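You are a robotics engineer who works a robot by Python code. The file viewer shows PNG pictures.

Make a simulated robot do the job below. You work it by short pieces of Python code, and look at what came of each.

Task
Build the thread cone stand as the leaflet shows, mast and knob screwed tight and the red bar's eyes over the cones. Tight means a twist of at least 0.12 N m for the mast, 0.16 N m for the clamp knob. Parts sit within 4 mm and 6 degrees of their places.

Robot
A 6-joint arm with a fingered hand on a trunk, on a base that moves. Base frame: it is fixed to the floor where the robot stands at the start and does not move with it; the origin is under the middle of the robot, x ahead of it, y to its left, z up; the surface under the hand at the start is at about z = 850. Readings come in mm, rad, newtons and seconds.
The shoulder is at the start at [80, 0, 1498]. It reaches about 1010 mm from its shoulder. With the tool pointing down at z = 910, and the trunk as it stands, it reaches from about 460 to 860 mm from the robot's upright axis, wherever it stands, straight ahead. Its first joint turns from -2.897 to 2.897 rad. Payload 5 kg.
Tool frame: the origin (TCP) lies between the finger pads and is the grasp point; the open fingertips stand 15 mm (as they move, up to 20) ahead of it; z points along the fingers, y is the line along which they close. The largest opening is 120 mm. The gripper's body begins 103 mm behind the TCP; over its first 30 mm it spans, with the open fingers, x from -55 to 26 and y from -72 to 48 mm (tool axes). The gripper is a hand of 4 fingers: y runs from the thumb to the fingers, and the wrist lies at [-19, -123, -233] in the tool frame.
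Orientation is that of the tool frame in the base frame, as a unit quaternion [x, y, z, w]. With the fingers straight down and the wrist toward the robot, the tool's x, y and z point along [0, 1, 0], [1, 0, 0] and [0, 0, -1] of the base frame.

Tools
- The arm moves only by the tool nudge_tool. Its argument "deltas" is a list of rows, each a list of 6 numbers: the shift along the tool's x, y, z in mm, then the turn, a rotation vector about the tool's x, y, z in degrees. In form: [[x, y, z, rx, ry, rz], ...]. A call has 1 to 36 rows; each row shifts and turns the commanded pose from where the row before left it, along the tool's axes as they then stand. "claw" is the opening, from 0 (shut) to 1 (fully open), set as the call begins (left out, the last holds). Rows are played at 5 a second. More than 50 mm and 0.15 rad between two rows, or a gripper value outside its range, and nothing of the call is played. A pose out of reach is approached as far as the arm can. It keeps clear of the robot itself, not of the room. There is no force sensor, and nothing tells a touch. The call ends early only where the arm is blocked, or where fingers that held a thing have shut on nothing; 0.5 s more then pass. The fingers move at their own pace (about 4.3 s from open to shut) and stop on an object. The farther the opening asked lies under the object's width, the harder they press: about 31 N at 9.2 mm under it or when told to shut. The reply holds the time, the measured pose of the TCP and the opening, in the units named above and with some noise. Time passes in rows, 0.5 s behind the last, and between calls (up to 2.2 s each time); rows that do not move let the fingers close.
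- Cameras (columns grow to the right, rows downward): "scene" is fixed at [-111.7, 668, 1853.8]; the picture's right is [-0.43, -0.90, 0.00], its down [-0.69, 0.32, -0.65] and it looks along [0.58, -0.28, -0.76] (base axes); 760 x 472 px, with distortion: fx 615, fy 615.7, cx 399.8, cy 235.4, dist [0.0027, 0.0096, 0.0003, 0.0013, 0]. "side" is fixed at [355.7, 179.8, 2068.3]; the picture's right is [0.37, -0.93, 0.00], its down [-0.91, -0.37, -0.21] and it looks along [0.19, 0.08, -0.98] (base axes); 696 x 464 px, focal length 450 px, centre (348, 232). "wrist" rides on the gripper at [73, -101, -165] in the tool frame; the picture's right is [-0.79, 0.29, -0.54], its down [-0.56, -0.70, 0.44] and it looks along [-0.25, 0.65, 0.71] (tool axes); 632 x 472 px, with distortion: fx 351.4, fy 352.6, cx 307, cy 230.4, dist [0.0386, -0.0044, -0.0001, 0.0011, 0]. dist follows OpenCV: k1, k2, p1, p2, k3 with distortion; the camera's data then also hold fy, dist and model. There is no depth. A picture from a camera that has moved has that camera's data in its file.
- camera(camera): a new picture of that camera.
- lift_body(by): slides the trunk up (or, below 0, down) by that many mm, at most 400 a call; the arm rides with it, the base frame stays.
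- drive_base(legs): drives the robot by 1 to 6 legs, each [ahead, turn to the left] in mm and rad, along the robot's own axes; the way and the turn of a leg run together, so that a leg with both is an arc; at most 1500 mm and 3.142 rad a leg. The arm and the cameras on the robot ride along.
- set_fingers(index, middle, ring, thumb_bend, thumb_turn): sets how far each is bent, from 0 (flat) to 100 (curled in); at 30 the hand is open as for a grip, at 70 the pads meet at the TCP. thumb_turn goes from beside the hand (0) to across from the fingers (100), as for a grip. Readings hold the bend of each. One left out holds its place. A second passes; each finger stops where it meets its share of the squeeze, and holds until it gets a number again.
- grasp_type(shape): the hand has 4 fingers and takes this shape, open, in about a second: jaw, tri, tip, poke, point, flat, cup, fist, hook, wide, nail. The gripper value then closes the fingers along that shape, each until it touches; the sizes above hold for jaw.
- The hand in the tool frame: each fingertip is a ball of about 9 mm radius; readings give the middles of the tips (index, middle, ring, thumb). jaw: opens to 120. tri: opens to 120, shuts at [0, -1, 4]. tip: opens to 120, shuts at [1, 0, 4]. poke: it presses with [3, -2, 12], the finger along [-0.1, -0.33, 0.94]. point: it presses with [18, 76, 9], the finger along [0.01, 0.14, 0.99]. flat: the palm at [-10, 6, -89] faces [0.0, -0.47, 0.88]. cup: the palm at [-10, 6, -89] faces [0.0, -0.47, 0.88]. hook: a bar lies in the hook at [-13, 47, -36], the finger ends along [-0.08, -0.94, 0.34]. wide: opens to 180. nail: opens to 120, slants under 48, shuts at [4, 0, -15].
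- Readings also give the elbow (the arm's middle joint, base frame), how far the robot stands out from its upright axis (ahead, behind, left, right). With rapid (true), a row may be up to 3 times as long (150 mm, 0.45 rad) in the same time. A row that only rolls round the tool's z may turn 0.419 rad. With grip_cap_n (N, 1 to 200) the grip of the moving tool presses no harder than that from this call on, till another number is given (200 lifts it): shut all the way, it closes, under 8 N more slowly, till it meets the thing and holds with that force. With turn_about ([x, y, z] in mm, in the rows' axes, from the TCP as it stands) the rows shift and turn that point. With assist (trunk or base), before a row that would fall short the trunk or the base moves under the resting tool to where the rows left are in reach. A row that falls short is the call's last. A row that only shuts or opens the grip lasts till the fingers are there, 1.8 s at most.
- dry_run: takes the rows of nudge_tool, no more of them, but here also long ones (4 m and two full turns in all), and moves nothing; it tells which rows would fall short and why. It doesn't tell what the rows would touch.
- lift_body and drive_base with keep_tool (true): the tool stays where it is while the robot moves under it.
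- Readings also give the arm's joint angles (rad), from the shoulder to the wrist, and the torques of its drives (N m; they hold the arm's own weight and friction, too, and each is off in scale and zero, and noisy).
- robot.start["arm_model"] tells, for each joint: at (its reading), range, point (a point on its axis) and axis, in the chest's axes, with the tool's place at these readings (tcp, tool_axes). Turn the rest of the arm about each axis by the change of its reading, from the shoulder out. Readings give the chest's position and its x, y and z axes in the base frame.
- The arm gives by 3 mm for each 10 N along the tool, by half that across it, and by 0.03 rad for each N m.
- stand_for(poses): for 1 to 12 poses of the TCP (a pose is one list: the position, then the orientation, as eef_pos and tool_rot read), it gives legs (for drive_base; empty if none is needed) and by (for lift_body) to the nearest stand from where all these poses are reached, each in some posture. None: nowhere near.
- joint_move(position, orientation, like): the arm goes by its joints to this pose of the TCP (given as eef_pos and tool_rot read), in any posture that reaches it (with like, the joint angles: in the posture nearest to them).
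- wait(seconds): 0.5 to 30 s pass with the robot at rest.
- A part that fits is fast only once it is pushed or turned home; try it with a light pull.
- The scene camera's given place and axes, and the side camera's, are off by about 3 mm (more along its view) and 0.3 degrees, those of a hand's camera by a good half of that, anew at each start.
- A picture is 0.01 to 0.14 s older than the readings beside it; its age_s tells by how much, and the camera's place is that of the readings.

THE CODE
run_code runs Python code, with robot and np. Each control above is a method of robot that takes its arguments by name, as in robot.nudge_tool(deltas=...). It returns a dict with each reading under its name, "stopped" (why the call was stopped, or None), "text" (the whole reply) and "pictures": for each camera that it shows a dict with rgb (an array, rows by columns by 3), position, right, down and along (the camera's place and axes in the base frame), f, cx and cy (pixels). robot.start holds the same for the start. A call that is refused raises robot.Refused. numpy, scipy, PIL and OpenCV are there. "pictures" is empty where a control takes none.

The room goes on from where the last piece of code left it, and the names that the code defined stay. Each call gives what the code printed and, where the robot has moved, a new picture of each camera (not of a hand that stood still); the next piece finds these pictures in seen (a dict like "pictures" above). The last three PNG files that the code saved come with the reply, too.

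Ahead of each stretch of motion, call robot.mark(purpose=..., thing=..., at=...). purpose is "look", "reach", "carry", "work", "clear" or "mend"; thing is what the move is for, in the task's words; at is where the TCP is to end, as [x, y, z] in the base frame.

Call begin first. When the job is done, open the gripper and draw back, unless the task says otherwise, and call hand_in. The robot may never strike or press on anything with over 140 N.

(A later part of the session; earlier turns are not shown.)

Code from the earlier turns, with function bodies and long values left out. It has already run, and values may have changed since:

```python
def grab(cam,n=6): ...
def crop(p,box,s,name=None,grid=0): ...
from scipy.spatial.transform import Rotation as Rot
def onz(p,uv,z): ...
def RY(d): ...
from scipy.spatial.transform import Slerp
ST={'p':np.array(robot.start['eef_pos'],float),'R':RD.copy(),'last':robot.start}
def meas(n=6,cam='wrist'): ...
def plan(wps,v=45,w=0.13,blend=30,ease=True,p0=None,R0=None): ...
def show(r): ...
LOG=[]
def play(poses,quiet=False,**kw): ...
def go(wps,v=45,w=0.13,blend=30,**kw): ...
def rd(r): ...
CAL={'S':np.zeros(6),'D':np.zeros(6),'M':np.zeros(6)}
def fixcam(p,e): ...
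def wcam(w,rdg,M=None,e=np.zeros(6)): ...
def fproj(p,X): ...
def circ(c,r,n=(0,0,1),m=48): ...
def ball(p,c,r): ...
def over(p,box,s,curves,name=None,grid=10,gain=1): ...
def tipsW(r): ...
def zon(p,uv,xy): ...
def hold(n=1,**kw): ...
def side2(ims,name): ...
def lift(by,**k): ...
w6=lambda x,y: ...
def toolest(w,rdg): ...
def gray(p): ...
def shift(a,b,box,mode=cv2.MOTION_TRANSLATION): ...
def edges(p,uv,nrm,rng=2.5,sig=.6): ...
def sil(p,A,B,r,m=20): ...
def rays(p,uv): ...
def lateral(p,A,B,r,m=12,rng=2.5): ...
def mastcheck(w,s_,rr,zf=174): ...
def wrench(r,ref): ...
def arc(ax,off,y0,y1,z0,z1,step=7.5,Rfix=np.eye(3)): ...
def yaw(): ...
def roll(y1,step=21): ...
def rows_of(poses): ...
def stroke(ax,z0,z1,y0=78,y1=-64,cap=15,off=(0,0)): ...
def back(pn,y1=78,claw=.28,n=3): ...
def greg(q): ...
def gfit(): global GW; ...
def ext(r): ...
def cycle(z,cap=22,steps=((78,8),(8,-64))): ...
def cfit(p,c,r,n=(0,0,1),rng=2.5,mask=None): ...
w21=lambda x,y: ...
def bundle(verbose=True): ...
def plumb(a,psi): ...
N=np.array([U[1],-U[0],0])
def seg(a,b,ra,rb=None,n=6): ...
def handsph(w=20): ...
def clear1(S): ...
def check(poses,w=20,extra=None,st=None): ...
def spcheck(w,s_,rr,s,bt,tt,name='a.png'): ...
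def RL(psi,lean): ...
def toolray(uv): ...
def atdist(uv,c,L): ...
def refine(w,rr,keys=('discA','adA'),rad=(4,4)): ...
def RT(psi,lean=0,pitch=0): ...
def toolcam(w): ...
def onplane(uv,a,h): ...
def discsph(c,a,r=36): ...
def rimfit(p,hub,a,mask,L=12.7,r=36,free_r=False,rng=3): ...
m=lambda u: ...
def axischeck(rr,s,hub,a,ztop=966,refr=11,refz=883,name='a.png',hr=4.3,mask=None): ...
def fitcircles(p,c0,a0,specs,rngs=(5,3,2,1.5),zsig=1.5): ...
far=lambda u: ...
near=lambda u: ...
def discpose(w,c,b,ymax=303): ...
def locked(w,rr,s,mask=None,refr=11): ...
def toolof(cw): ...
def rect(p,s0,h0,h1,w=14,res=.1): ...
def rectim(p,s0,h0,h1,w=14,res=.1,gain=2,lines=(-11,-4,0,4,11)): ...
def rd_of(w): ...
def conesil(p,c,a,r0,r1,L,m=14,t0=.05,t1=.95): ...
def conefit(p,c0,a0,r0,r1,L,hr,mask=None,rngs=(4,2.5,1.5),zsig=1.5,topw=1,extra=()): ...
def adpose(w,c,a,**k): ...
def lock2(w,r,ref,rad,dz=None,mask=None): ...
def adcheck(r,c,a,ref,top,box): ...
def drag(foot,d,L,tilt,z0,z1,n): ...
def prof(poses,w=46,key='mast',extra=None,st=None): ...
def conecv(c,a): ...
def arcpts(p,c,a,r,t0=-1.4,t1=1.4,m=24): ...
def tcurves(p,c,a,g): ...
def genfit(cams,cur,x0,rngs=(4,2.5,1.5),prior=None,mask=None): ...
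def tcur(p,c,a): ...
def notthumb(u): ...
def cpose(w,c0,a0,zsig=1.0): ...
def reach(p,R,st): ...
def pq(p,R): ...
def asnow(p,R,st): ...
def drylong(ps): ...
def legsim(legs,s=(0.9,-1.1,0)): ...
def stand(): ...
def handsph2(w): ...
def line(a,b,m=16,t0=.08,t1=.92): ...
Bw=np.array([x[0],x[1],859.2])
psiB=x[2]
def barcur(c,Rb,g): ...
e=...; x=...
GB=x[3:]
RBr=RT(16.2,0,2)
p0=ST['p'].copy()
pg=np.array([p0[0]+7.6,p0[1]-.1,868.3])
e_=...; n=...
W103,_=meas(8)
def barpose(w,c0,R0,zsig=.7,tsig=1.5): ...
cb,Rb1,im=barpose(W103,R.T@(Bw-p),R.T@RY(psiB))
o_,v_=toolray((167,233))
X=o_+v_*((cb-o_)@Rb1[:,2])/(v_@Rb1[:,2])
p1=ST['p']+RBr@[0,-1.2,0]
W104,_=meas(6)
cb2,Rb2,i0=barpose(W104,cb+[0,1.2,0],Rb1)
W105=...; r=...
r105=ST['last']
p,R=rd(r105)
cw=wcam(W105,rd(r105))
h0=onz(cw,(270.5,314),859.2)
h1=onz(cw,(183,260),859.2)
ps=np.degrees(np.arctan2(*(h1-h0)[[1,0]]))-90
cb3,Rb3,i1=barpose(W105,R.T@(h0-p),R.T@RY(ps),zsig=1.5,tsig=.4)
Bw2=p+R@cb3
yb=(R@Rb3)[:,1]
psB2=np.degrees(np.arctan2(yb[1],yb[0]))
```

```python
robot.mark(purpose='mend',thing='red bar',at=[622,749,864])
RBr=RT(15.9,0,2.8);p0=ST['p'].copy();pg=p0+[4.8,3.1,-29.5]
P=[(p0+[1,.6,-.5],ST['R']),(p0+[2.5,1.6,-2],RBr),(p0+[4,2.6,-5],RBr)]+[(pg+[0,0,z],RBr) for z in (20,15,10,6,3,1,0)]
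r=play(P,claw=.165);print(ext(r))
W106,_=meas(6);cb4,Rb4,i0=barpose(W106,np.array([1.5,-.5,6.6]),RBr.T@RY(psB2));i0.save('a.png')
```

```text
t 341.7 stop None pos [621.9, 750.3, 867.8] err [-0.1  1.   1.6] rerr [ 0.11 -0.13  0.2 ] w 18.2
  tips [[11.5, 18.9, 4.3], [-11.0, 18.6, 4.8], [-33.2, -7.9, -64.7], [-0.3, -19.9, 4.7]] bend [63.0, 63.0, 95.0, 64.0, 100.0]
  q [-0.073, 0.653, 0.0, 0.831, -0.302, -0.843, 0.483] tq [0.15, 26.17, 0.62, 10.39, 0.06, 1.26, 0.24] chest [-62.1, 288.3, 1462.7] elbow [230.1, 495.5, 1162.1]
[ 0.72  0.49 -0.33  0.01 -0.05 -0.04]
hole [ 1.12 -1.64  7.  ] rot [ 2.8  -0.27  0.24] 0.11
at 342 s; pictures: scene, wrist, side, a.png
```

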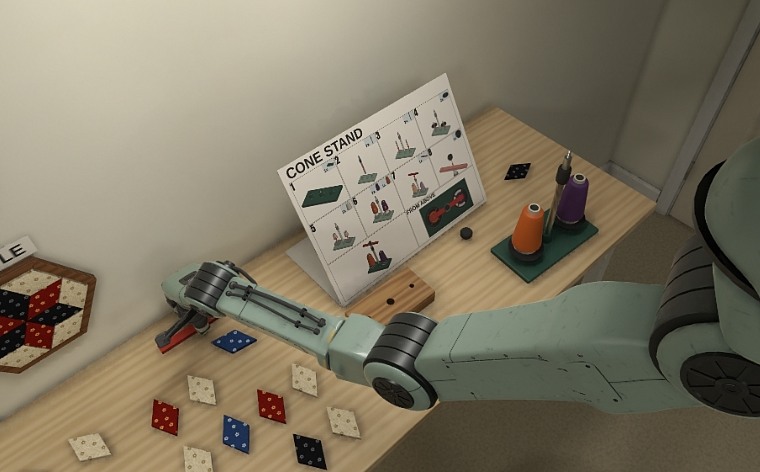

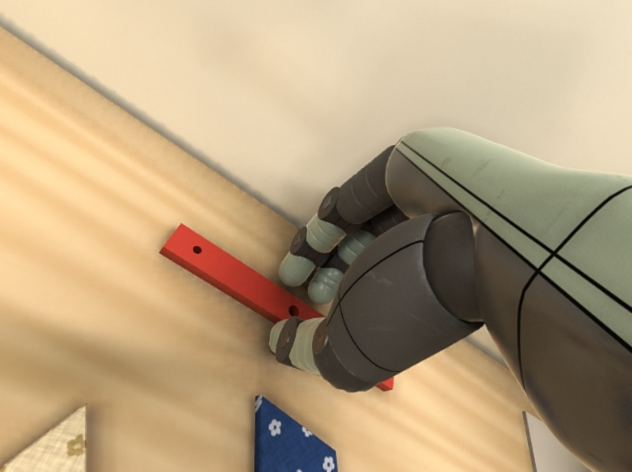

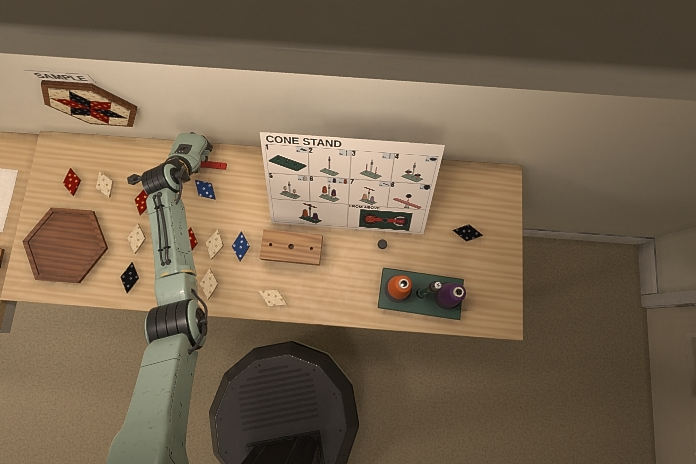

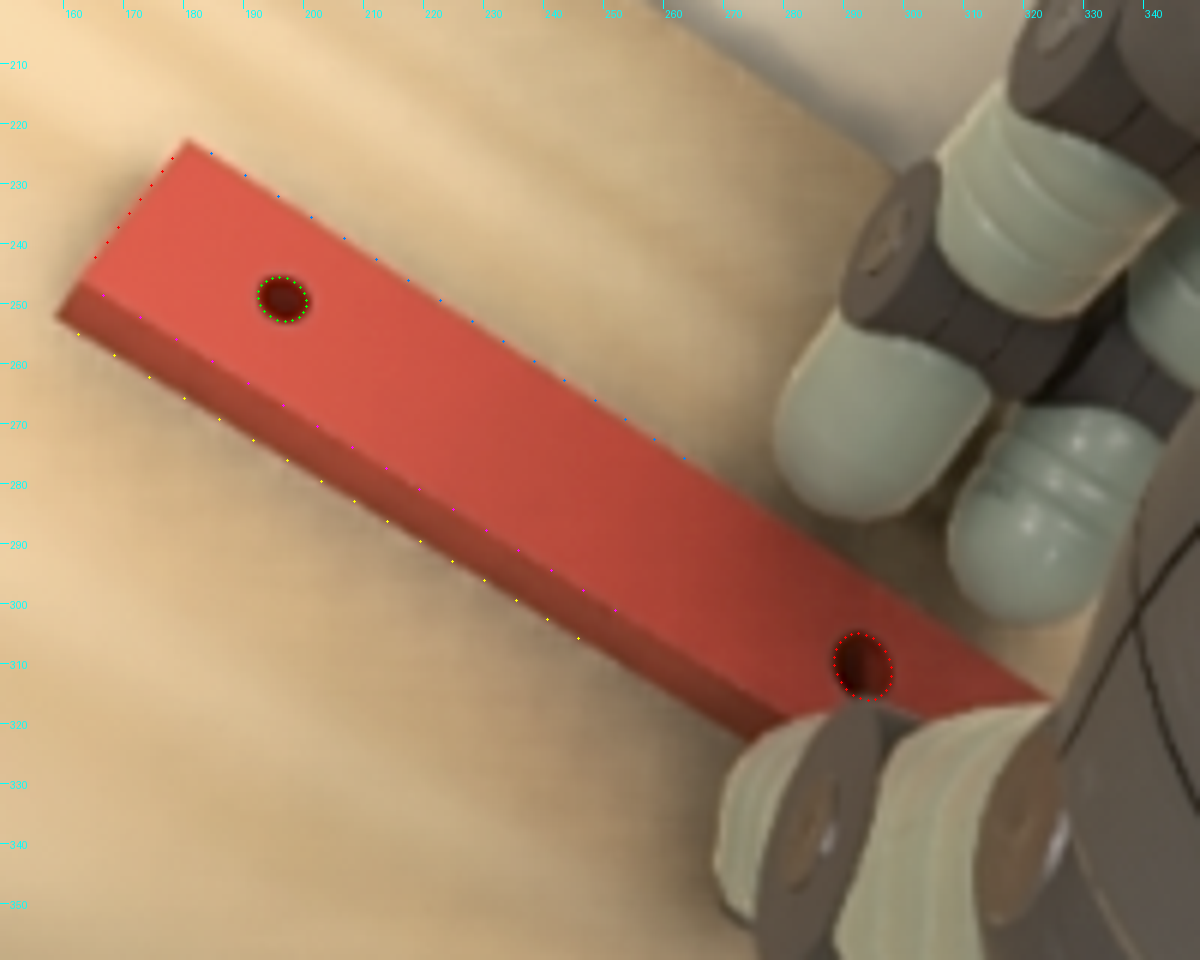

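```python
p0=ST['p'].copy();d=RBr@[0,-.8,0];d[2]=0
r=play([(p0+d,RBr),(p0+d,RBr)]+[(p0+d-[0,0,z],RBr) for z in (1.5,4,7,10)],claw=0,grip_cap_n=5);print(ext(r))
W107,_=meas(8);cb5,Rb5,i0=barpose(W107,cb4+[0,.8,-1.5],Rb4,zsig=3);i0.save('a.png')
_=barpose(W106,cb4,Rb4,zsig=3)
```

```text
t 343.5 stop None pos [622.1, 750.0, 866.7] err [ 0.87  0.92 10.5 ] rerr [ 0.3  -0.27  0.04] w 10.7
  tips [[11.3, 13.2, 5.4], [-11.4, 13.1, 4.0], [-33.4, -5.9, -76.2], [-0.5, -16.5, 2.4]] bend [67.0, 68.0, 100.0, 66.0, 100.0]
  q [-0.073, 0.654, 0.0, 0.817, -0.305, -0.827, 0.49] tq [0.53, 17.2, 0.67, 4.8, 0.2, 0.12, 0.18] chest [-65.8, 285.8, 1463.0] elbow [231.1, 494.8, 1162.3]
[-2.08 -0.71 13.78  0.04  0.04  0.08]
hole [ 1.16 -1.44  6.63] rot [ 2.58 -0.26  2.31] 0.25
hole [ 1.12 -1.6   7.08] rot [ 2.81 -0.32  0.27] 0.1
at 344 s; pictures: scene, wrist, side, a.png
```

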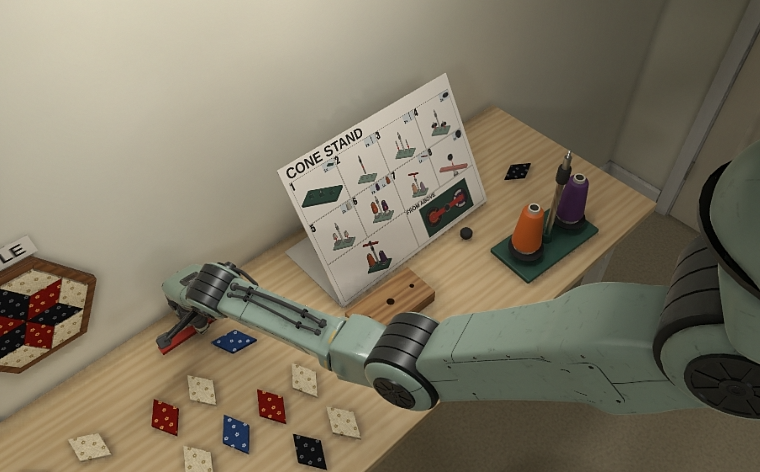

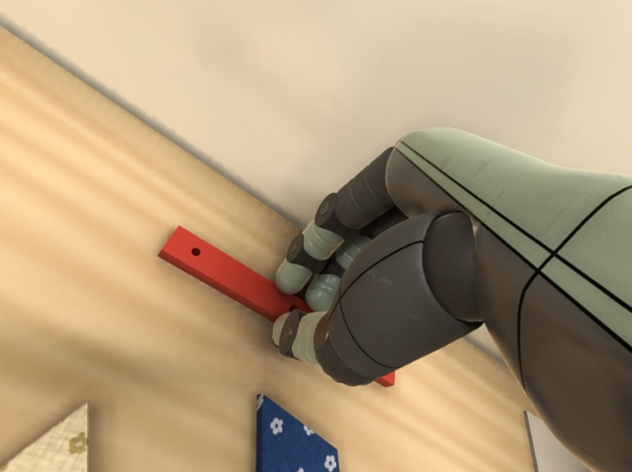

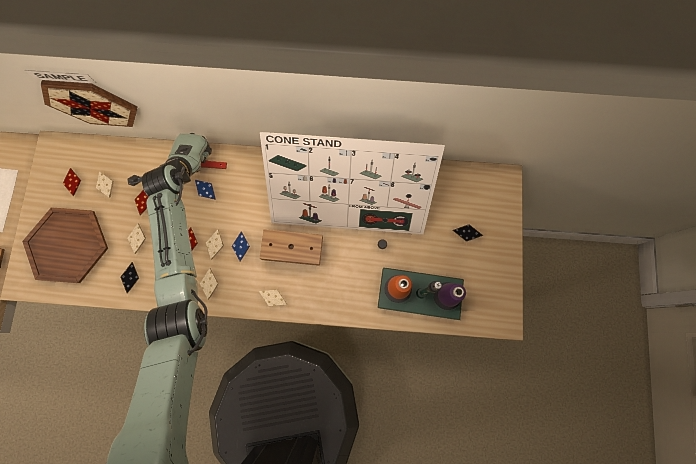

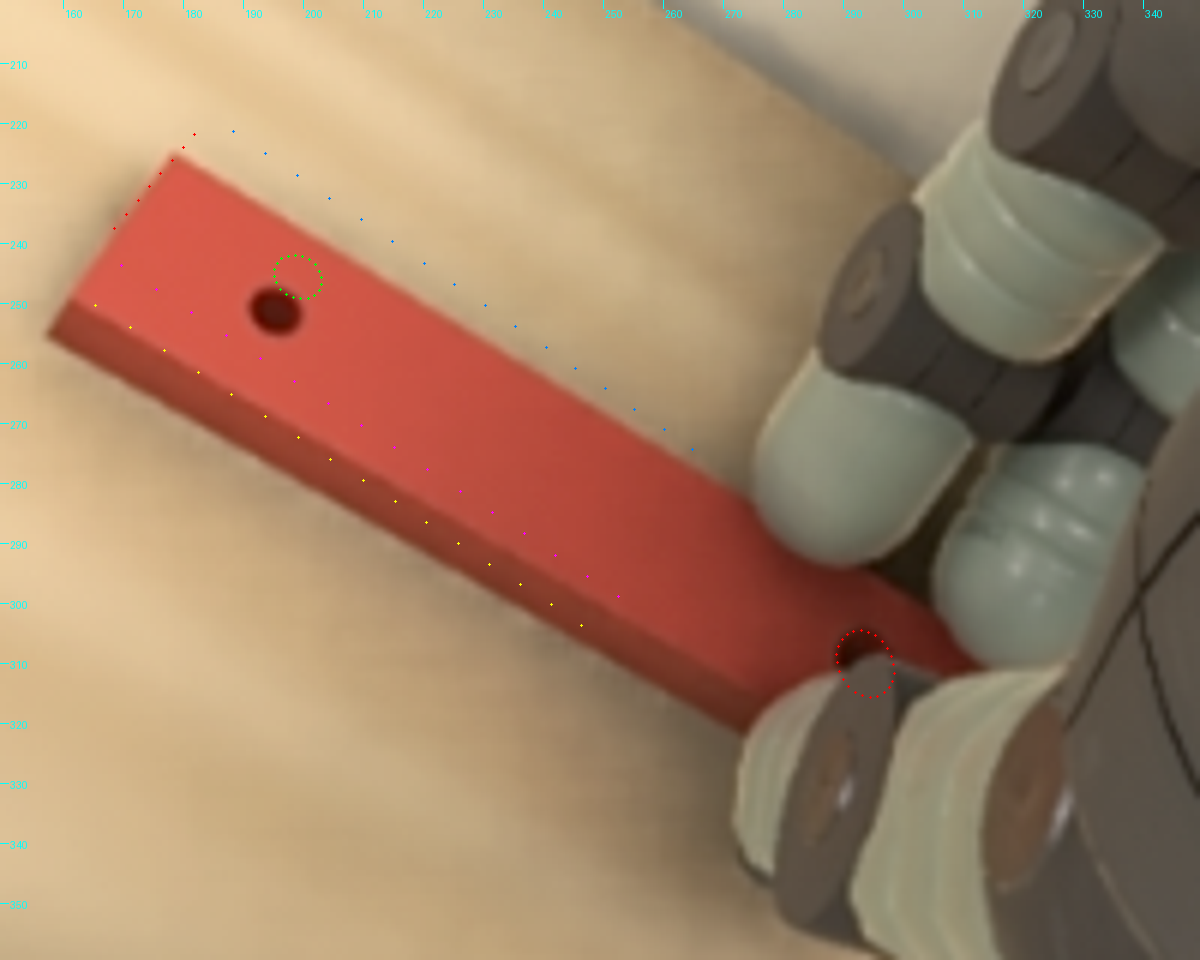

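```python
p0=ST['p'].copy();RN=RT(15.9,0,0)
pu=p0+[0,0,75]-45*N
robot.mark(purpose='mend',thing='red bar',at=pu.round().tolist())
r=play([(p0+[0,0,z],RBr) for z in (4,8,10)]+plan([(p0+[0,0,30],RBr),(pu,RN)],v=25,p0=p0+[0,0,10],R0=RBr),claw=.2)
r=robot.grasp_type(shape='nail');ST['last']=r;show(r);r108=r
W108,_=meas(6)
cw=wcam(W108,rd(r));over(cw,(130,170,400,400),4,barcur(Bw2,RY(psB2),GB),gain=1.3,name='a.png')
```

```text
t 345.6 stop None pos [576.3, 736.0, 930.3] err [-2.06  0.6  -0.9 ] rerr [ 0.41 -0.02 -0.05] w 23.6
  tips [[10.8, 21.5, 5.4], [-11.2, 21.3, 4.6], [-33.1, -7.4, -65.2], [-0.4, -21.7, 3.0]] bend [62.0, 62.0, 95.0, 62.0, 100.0]
  q [-0.094, 0.524, 0.0, 1.26, -0.239, -1.18, 0.403] tq [0.34, 24.44, 0.61, 10.76, 0.1, 1.29, 0.23] chest [-62.2, 288.0, 1461.4] elbow [192.5, 475.8, 1126.4]
t 346.5 stop None pos [576.3, 736.2, 930.7] err [-2.06  0.8  -0.5 ] rerr [ 0.41 -0.02 -0.21] w 106.0
  tips [[1.0, 67.4, 3.3], [-12.4, -5.6, -51.4], [-33.1, -7.4, -65.2], [0.0, -68.8, 1.9]] bend [32.0, 91.0, 95.0, 34.0, 98.0]
  q [-0.094, 0.525, 0.0, 1.26, -0.239, -1.183, 0.401] tq [0.13, 24.0, 0.73, 10.78, 0.04, 1.37, 0.28] chest [-62.4, 287.9, 1461.4] elbow [192.6, 476.6, 1128.4]
at 347 s; pictures: scene, wrist, side, a.png
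```

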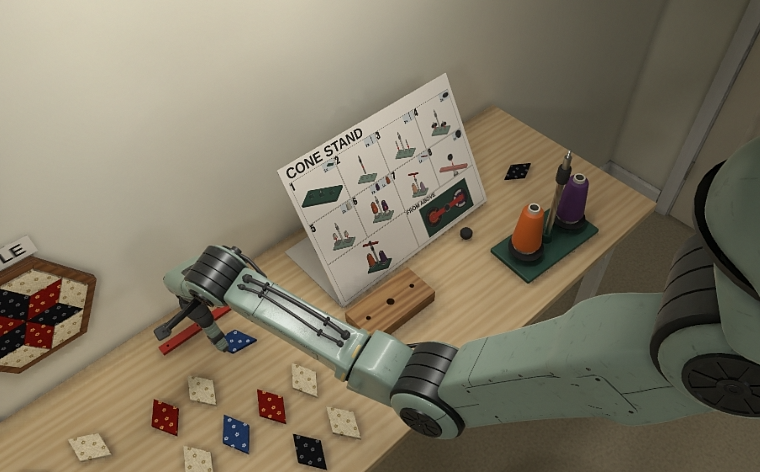

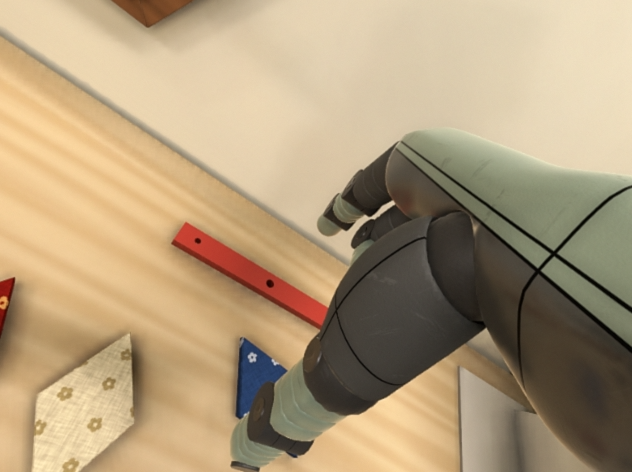

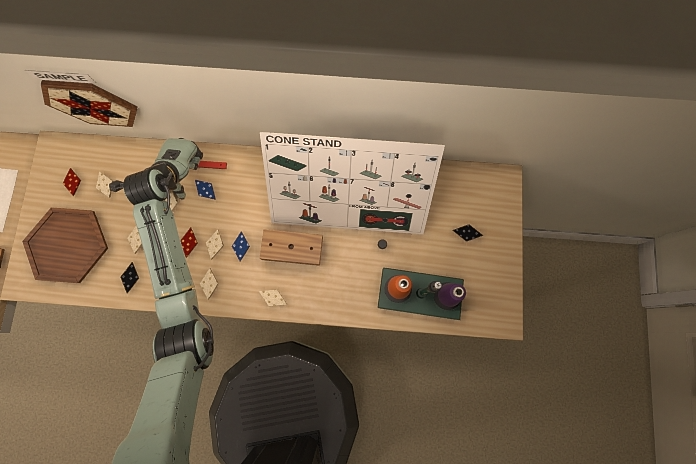

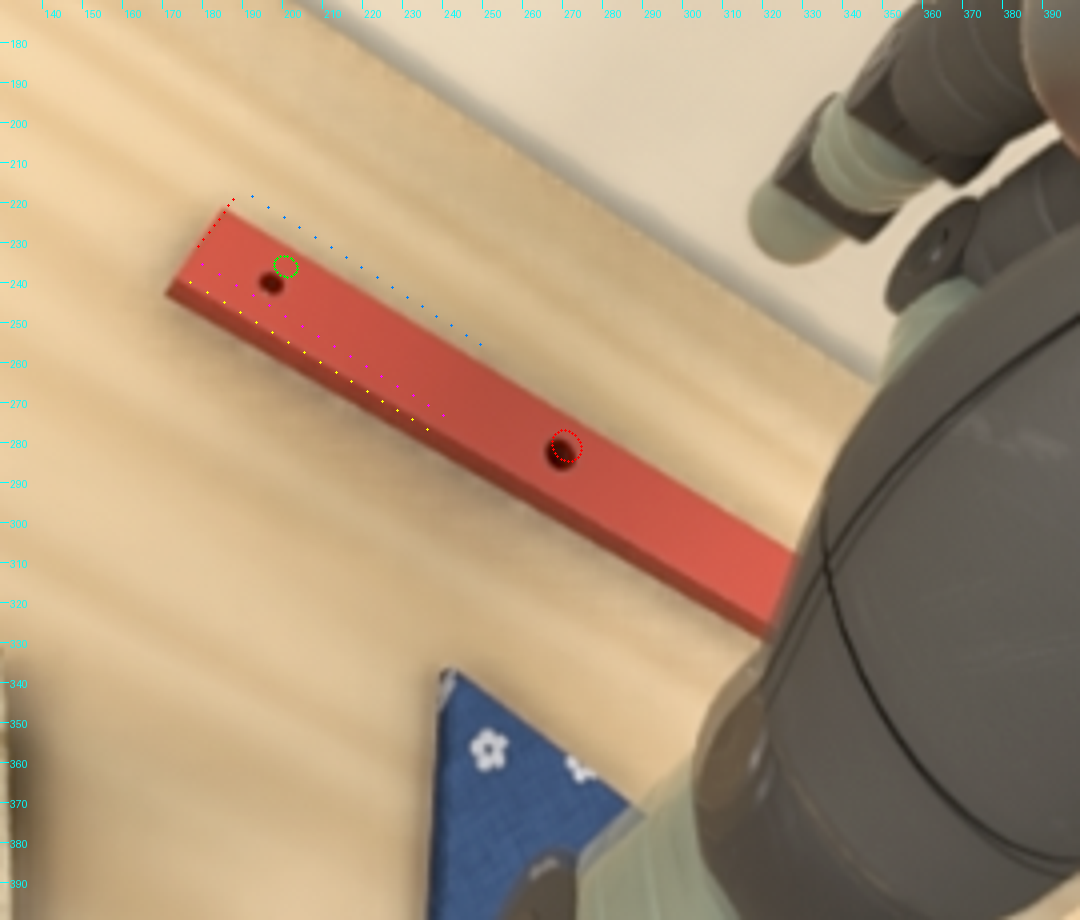

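```python
p,R=rd(r108);h0=onz(cw,(269.6,283),859.5);h1=onz(cw,(197.3,240.2),859.5);psB3=np.degrees(np.arctan2(*(h1-h0)[[1,0]]))-90;print(h0,psB3,np.linalg.norm(h1-h0));Bw3=h0
RN=RT(psB3,0,0);pn_=np.array([h0[0],h0[1],885.])-RN@[3.5,0,0]-10*N
robot.mark(purpose='reach',thing='red bar',at=[round(h0[0])+1,round(h0[1])-3,852])
p0=ST['p'].copy();sl=Slerp([0,1],Rot.from_matrix([ST['R'],RN]));ss=(1-np.cos(np.pi*np.arange(1,14)/13))/2
r=play([(p0+(pn_-p0)*s,sl(s).as_matrix()) for s in ss],claw=.235,grip_cap_n=20);print(ext(r));r109=r
W109,_=meas(8);S109=grab('scene',12)
cw=wcam(W109,rd(r));tp=tipsW(r)
side2([over(cw,(130,170,400,420),4,barcur(Bw3,RY(psB3),GB)+[ball(cw,tp[0],9),ball(cw,tp[3],9)],gain=1.4),crop(S109,(140,240,260,370),7)],'a.png')
```

```text
[619.3  750.47 859.5 ] 17.847353638844993 64.90275914249142
t 350.6 stop None pos [609.4, 744.2, 886.3] err [-1.44  0.1   1.3 ] rerr [ 0.12 -0.23 -0.03] w 28.4
  tips [[4.4, 24.2, -14.0], [-11.8, -4.6, -55.0], [-33.1, -7.9, -65.4], [3.1, -24.9, -15.8]] bend [71.0, 93.0, 95.0, 48.0, 100.0]
  q [-0.065, 0.621, 0.0, 0.956, -0.227, -0.963, 0.386] tq [0.08, 25.99, 0.74, 10.86, 0.05, 1.35, 0.28] chest [-62.3, 288.0, 1461.4] elbow [222.4, 488.4, 1153.5]
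[ 0.44  0.29 -0.56  0.04  0.01  0.04]
at 351 s; pictures: scene, wrist, side, a.png
```

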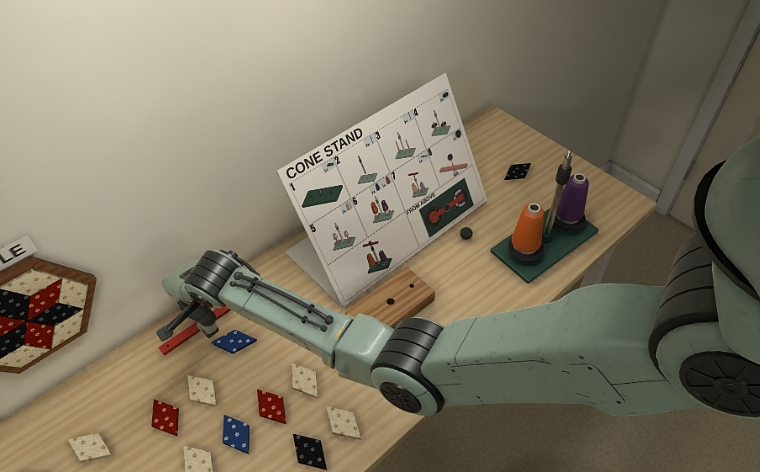

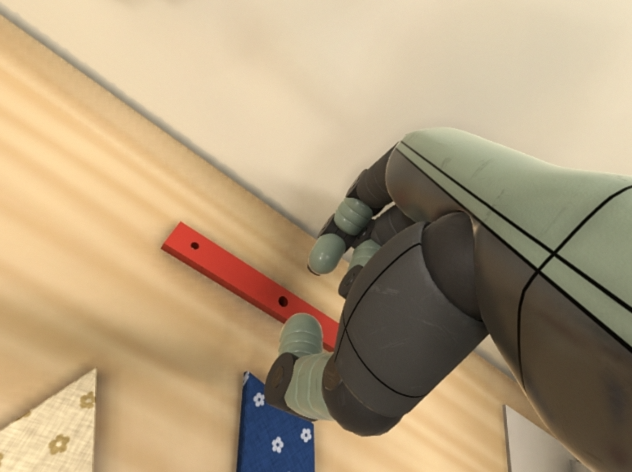

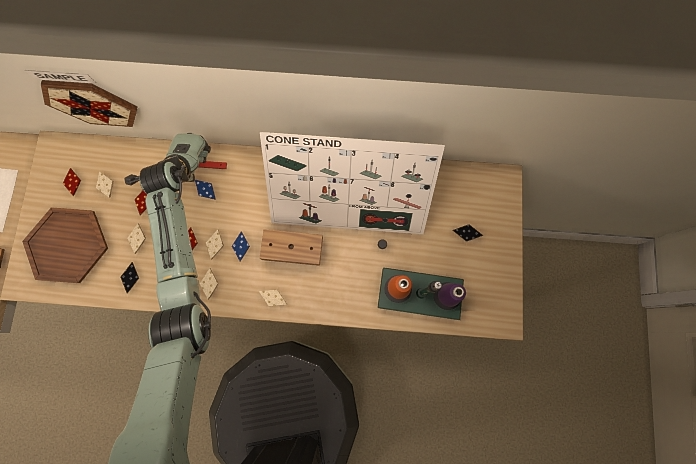

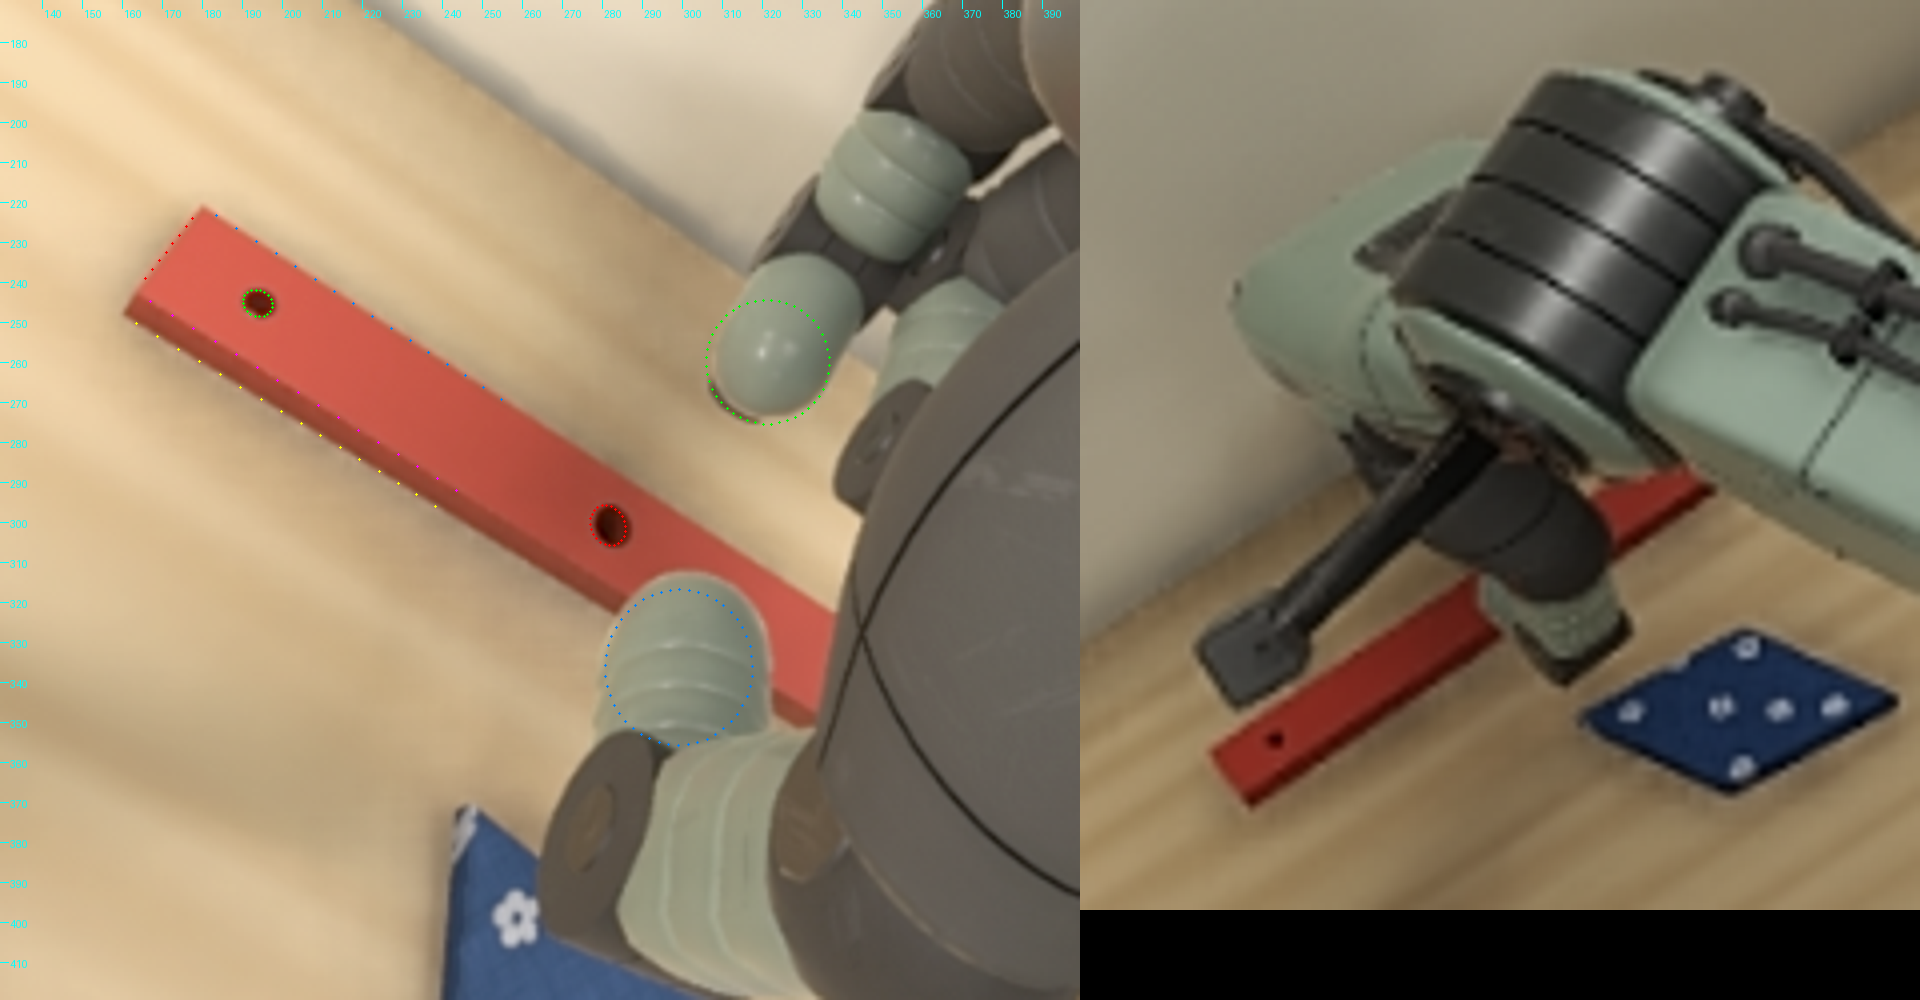

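```python
D109=grab('side',16);cd=fixcam(D109,CAL['D']);p,R=rd(r109)
for uv in ((321,260),(334,231),(348,215),(361,193),(385,160)):
    o_,v_=toolray(uv);print(uv,[ (o_+v_*(xx-o_[0])/v_[0]).round() for xx in (4,7,10,13,17)])
J=np.array([[4.4,24.2,-14],[7,46,-28],[11,62,-58],[17,36,-100]])
cv=[ball(cd,p+R@j,10) for j in J];cvw=[ball(cw,p+R@j,10) for j in J]
side2([over(cd,(150,120,215,185),14,cv,gain=1.6),over(cw,(290,120,430,290),5.5,cvw,gain=1.8)],'a.png')
```

```text
(321, 260) [array([  4.,  25., -13.]), array([  7.,  20., -19.]), array([ 10.,  14., -26.]), array([ 13.,   9., -32.]), array([ 17.,   1., -41.])]
(334, 231) [array([  4.,  47., -17.]), array([  7.,  40., -23.]), array([ 10.,  34., -30.]), array([ 13.,  27., -36.]), array([ 17.,  19., -45.])]
(348, 215) [array([  4.,  53., -29.]), array([  7.,  47., -34.]), array([ 10.,  40., -40.]), array([ 13.,  33., -46.]), array([ 17.,  24., -54.])]
(361, 193) [array([  4.,  68., -36.]), array([  7.,  61., -42.]), array([ 10.,  53., -48.]), array([ 13.,  46., -53.]), array([ 17.,  36., -60.])]
(385, 160) [array([  4.,  86., -54.]), array([  7.,  78., -59.]), array([ 10.,  69., -63.]), array([ 13.,  61., -68.]), array([ 17.,  51., -75.])]
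at 351 s; pictures: a.png
```

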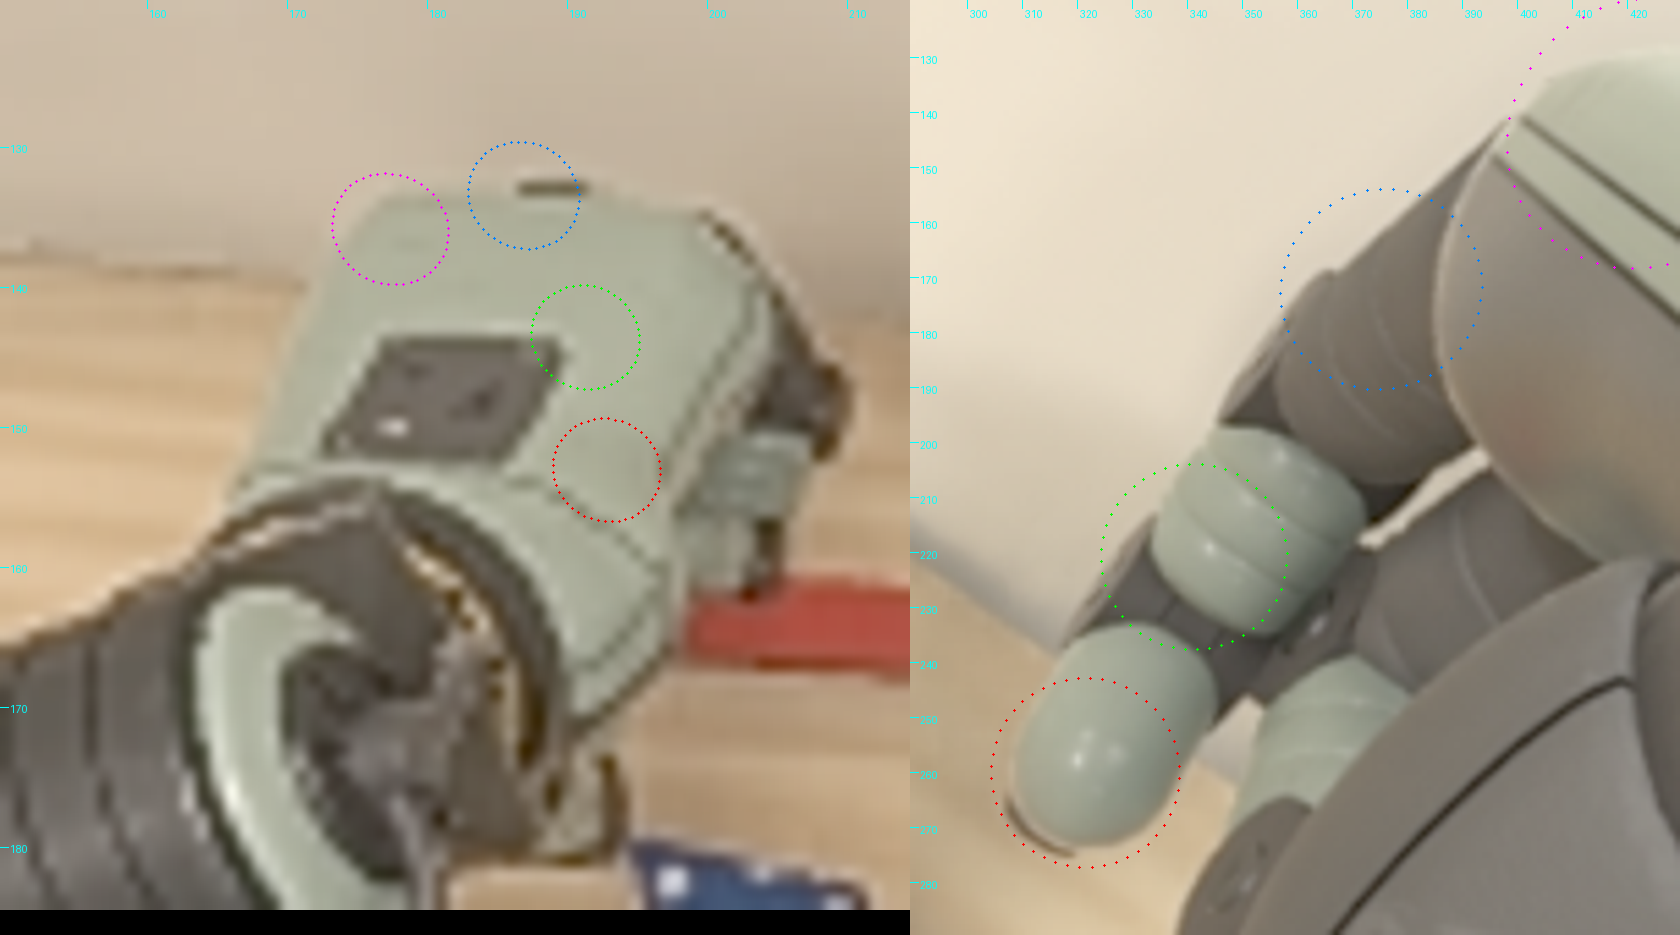

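```python
cb6,Rb6,i0=barpose(W109,R.T@(Bw3-p),R.T@RY(psB3),zsig=1.0,tsig=.4)
d=R@(cb6-[3.8,1.0,0]);d[2]=0;print(d)
RN=RT(psB3,0,.5);pg=ST['p']+d;pg[2]=848.0
r=go([(pg+[0,0,17],RN),(pg,RN)],v=11,blend=6);e_=ext(r);print(e_);n=0
while e_[2]<1.2 and n<4:
    r=play([(ST['p']-[0,0,1.4],RN)],quiet=True);e_=ext(r);print(r['eef_pos'],ST['p'][2],e_,r['fingertips']);n+=1
r110=r;W110,_=meas(8);p,R=rd(r)
cb7,Rb7,i0=barpose(W110,np.array([3.8,1.0,p[2]-859.8]),R.T@RY(psB3),zsig=1.5,tsig=.4);i0.save('a.png')
```

```text
hole [ 2.72 10.41 24.92] rot [ 0.21 -0.07 -0.1 ] 0.1
[9.39 1.9  0.  ]
t 352.0 stop None pos [619.3, 746.6, 847.4] err [-0.93  0.6  -0.6 ] rerr [-0.13  0.32 -0.03] w 28.4
  tips [[4.4, 24.2, -14.0], [-11.8, -4.6, -55.0], [-33.1, -7.9, -65.4], [3.1, -24.9, -15.8]] bend [71.0, 93.0, 95.0, 48.0, 100.0]
  q [-0.058, 0.686, 0.0, 0.728, -0.255, -0.803, 0.426] tq [-0.19, 26.26, 0.6, 10.79, 0.0, 1.33, 0.31] chest [-62.3, 287.9, 1461.4] elbow [242.1, 499.0, 1172.9]
[ 1.03  0.43 -0.91  0.06  0.14  0.12]
[619.9, 745.9, 845.9] 846.6 [-0.26 -0.17 -0.    0.07  0.01  0.05] [[4.4, 24.2, -14.0], [-11.8, -4.6, -55.0], [-33.1, -7.9, -65.4], [3.1, -24.9, -15.8]]
[620.2, 747.3, 845.7] 845.2 [-0.25 -0.12  0.46  0.04 -0.01  0.03] [[4.4, 24.2, -14.0], [-11.8, -4.6, -55.0], [-33.1, -7.9, -65.4], [3.1, -24.9, -15.8]]
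[620.2, 745.8, 845.7] 843.8000000000001 [ 1.14  1.5   0.51 -0.04 -0.06 -0.11] [[4.4, 24.2, -14.0], [-11.8, -4.6, -55.0], [-33.1, -7.9, -65.4], [3.1, -24.9, -15.8]]
[620.3, 745.8, 845.5] 842.4000000000001 [ 1.05  0.7   1.66 -0.01 -0.02 -0.04] [[4.4, 24.2, -14.0], [-11.8, -4.6, -55.0], [-33.1, -7.9, -65.4], [3.1, -24.9, -15.8]]
hole [  4.49   0.89 -14.62] rot [ 0.17 -0.16 -0.01] 0.11
at 354 s; pictures: scene, wrist, side, a.png
```

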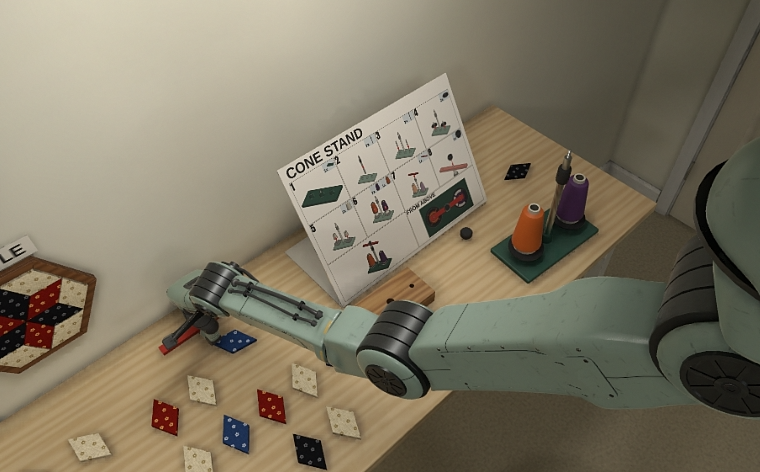

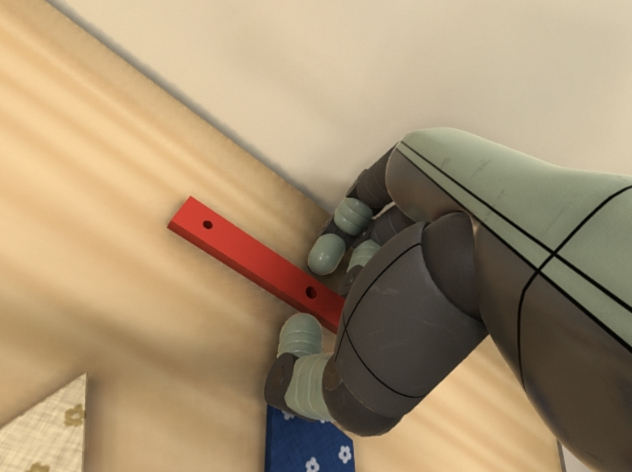

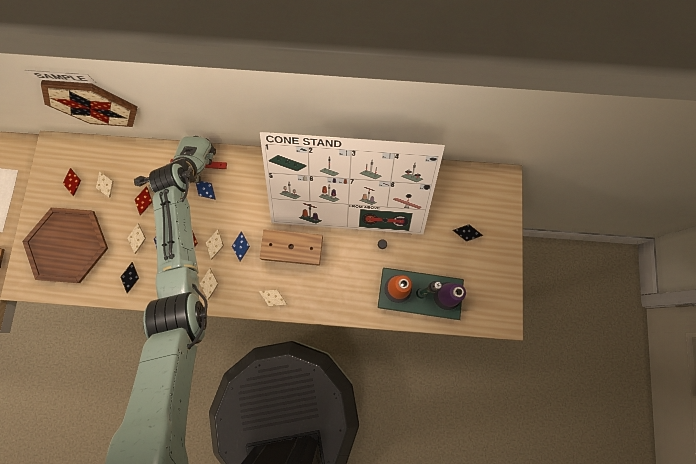

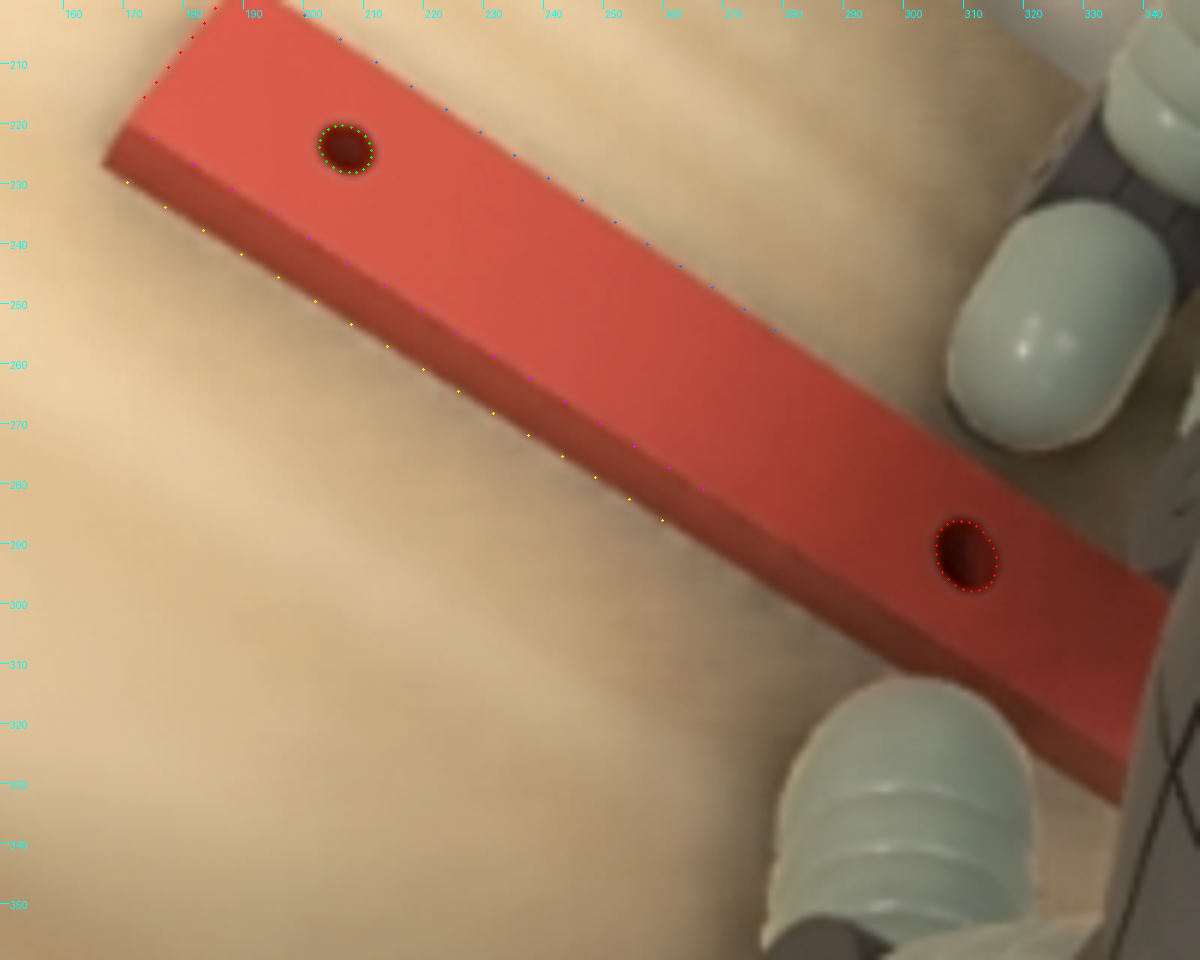

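```python
p1=ST['p']+RN@[.6,.6,0];p1[2]=843.8
r=play([(p1,RN)]*4,claw=0,grip_cap_n=5);print(ext(r))
W111,_=meas(8);cb8,Rb8,i0=barpose(W111,cb7+[-.5,-1,0],Rb7,zsig=1.5,tsig=2);i0.save('a.png')
```

```text
t 354.8 stop None pos [619.9, 747.0, 844.1] err [-0.72  0.24  0.3 ] rerr [ 0.03  0.34 -0.03] w 14.0
  tips [[4.3, 13.2, -15.3], [-12.4, -5.2, -59.0], [-33.1, -8.2, -68.3], [3.0, -18.5, -16.8]] bend [74.0, 95.0, 97.0, 48.0, 100.0]
  q [-0.058, 0.698, 0.0, 0.696, -0.258, -0.784, 0.435] tq [-0.23, 25.5, 0.66, 10.22, 0.11, 1.29, 0.26] chest [-62.4, 288.6, 1461.2] elbow [242.3, 498.4, 1176.2]
[0.67 0.07 0.65 0.01 0.11 0.02]
hole [  4.37   2.44 -14.5 ] rot [-0.09 -0.33 -1.7 ] 0.15
at 355 s; pictures: scene, wrist, side, a.png
```

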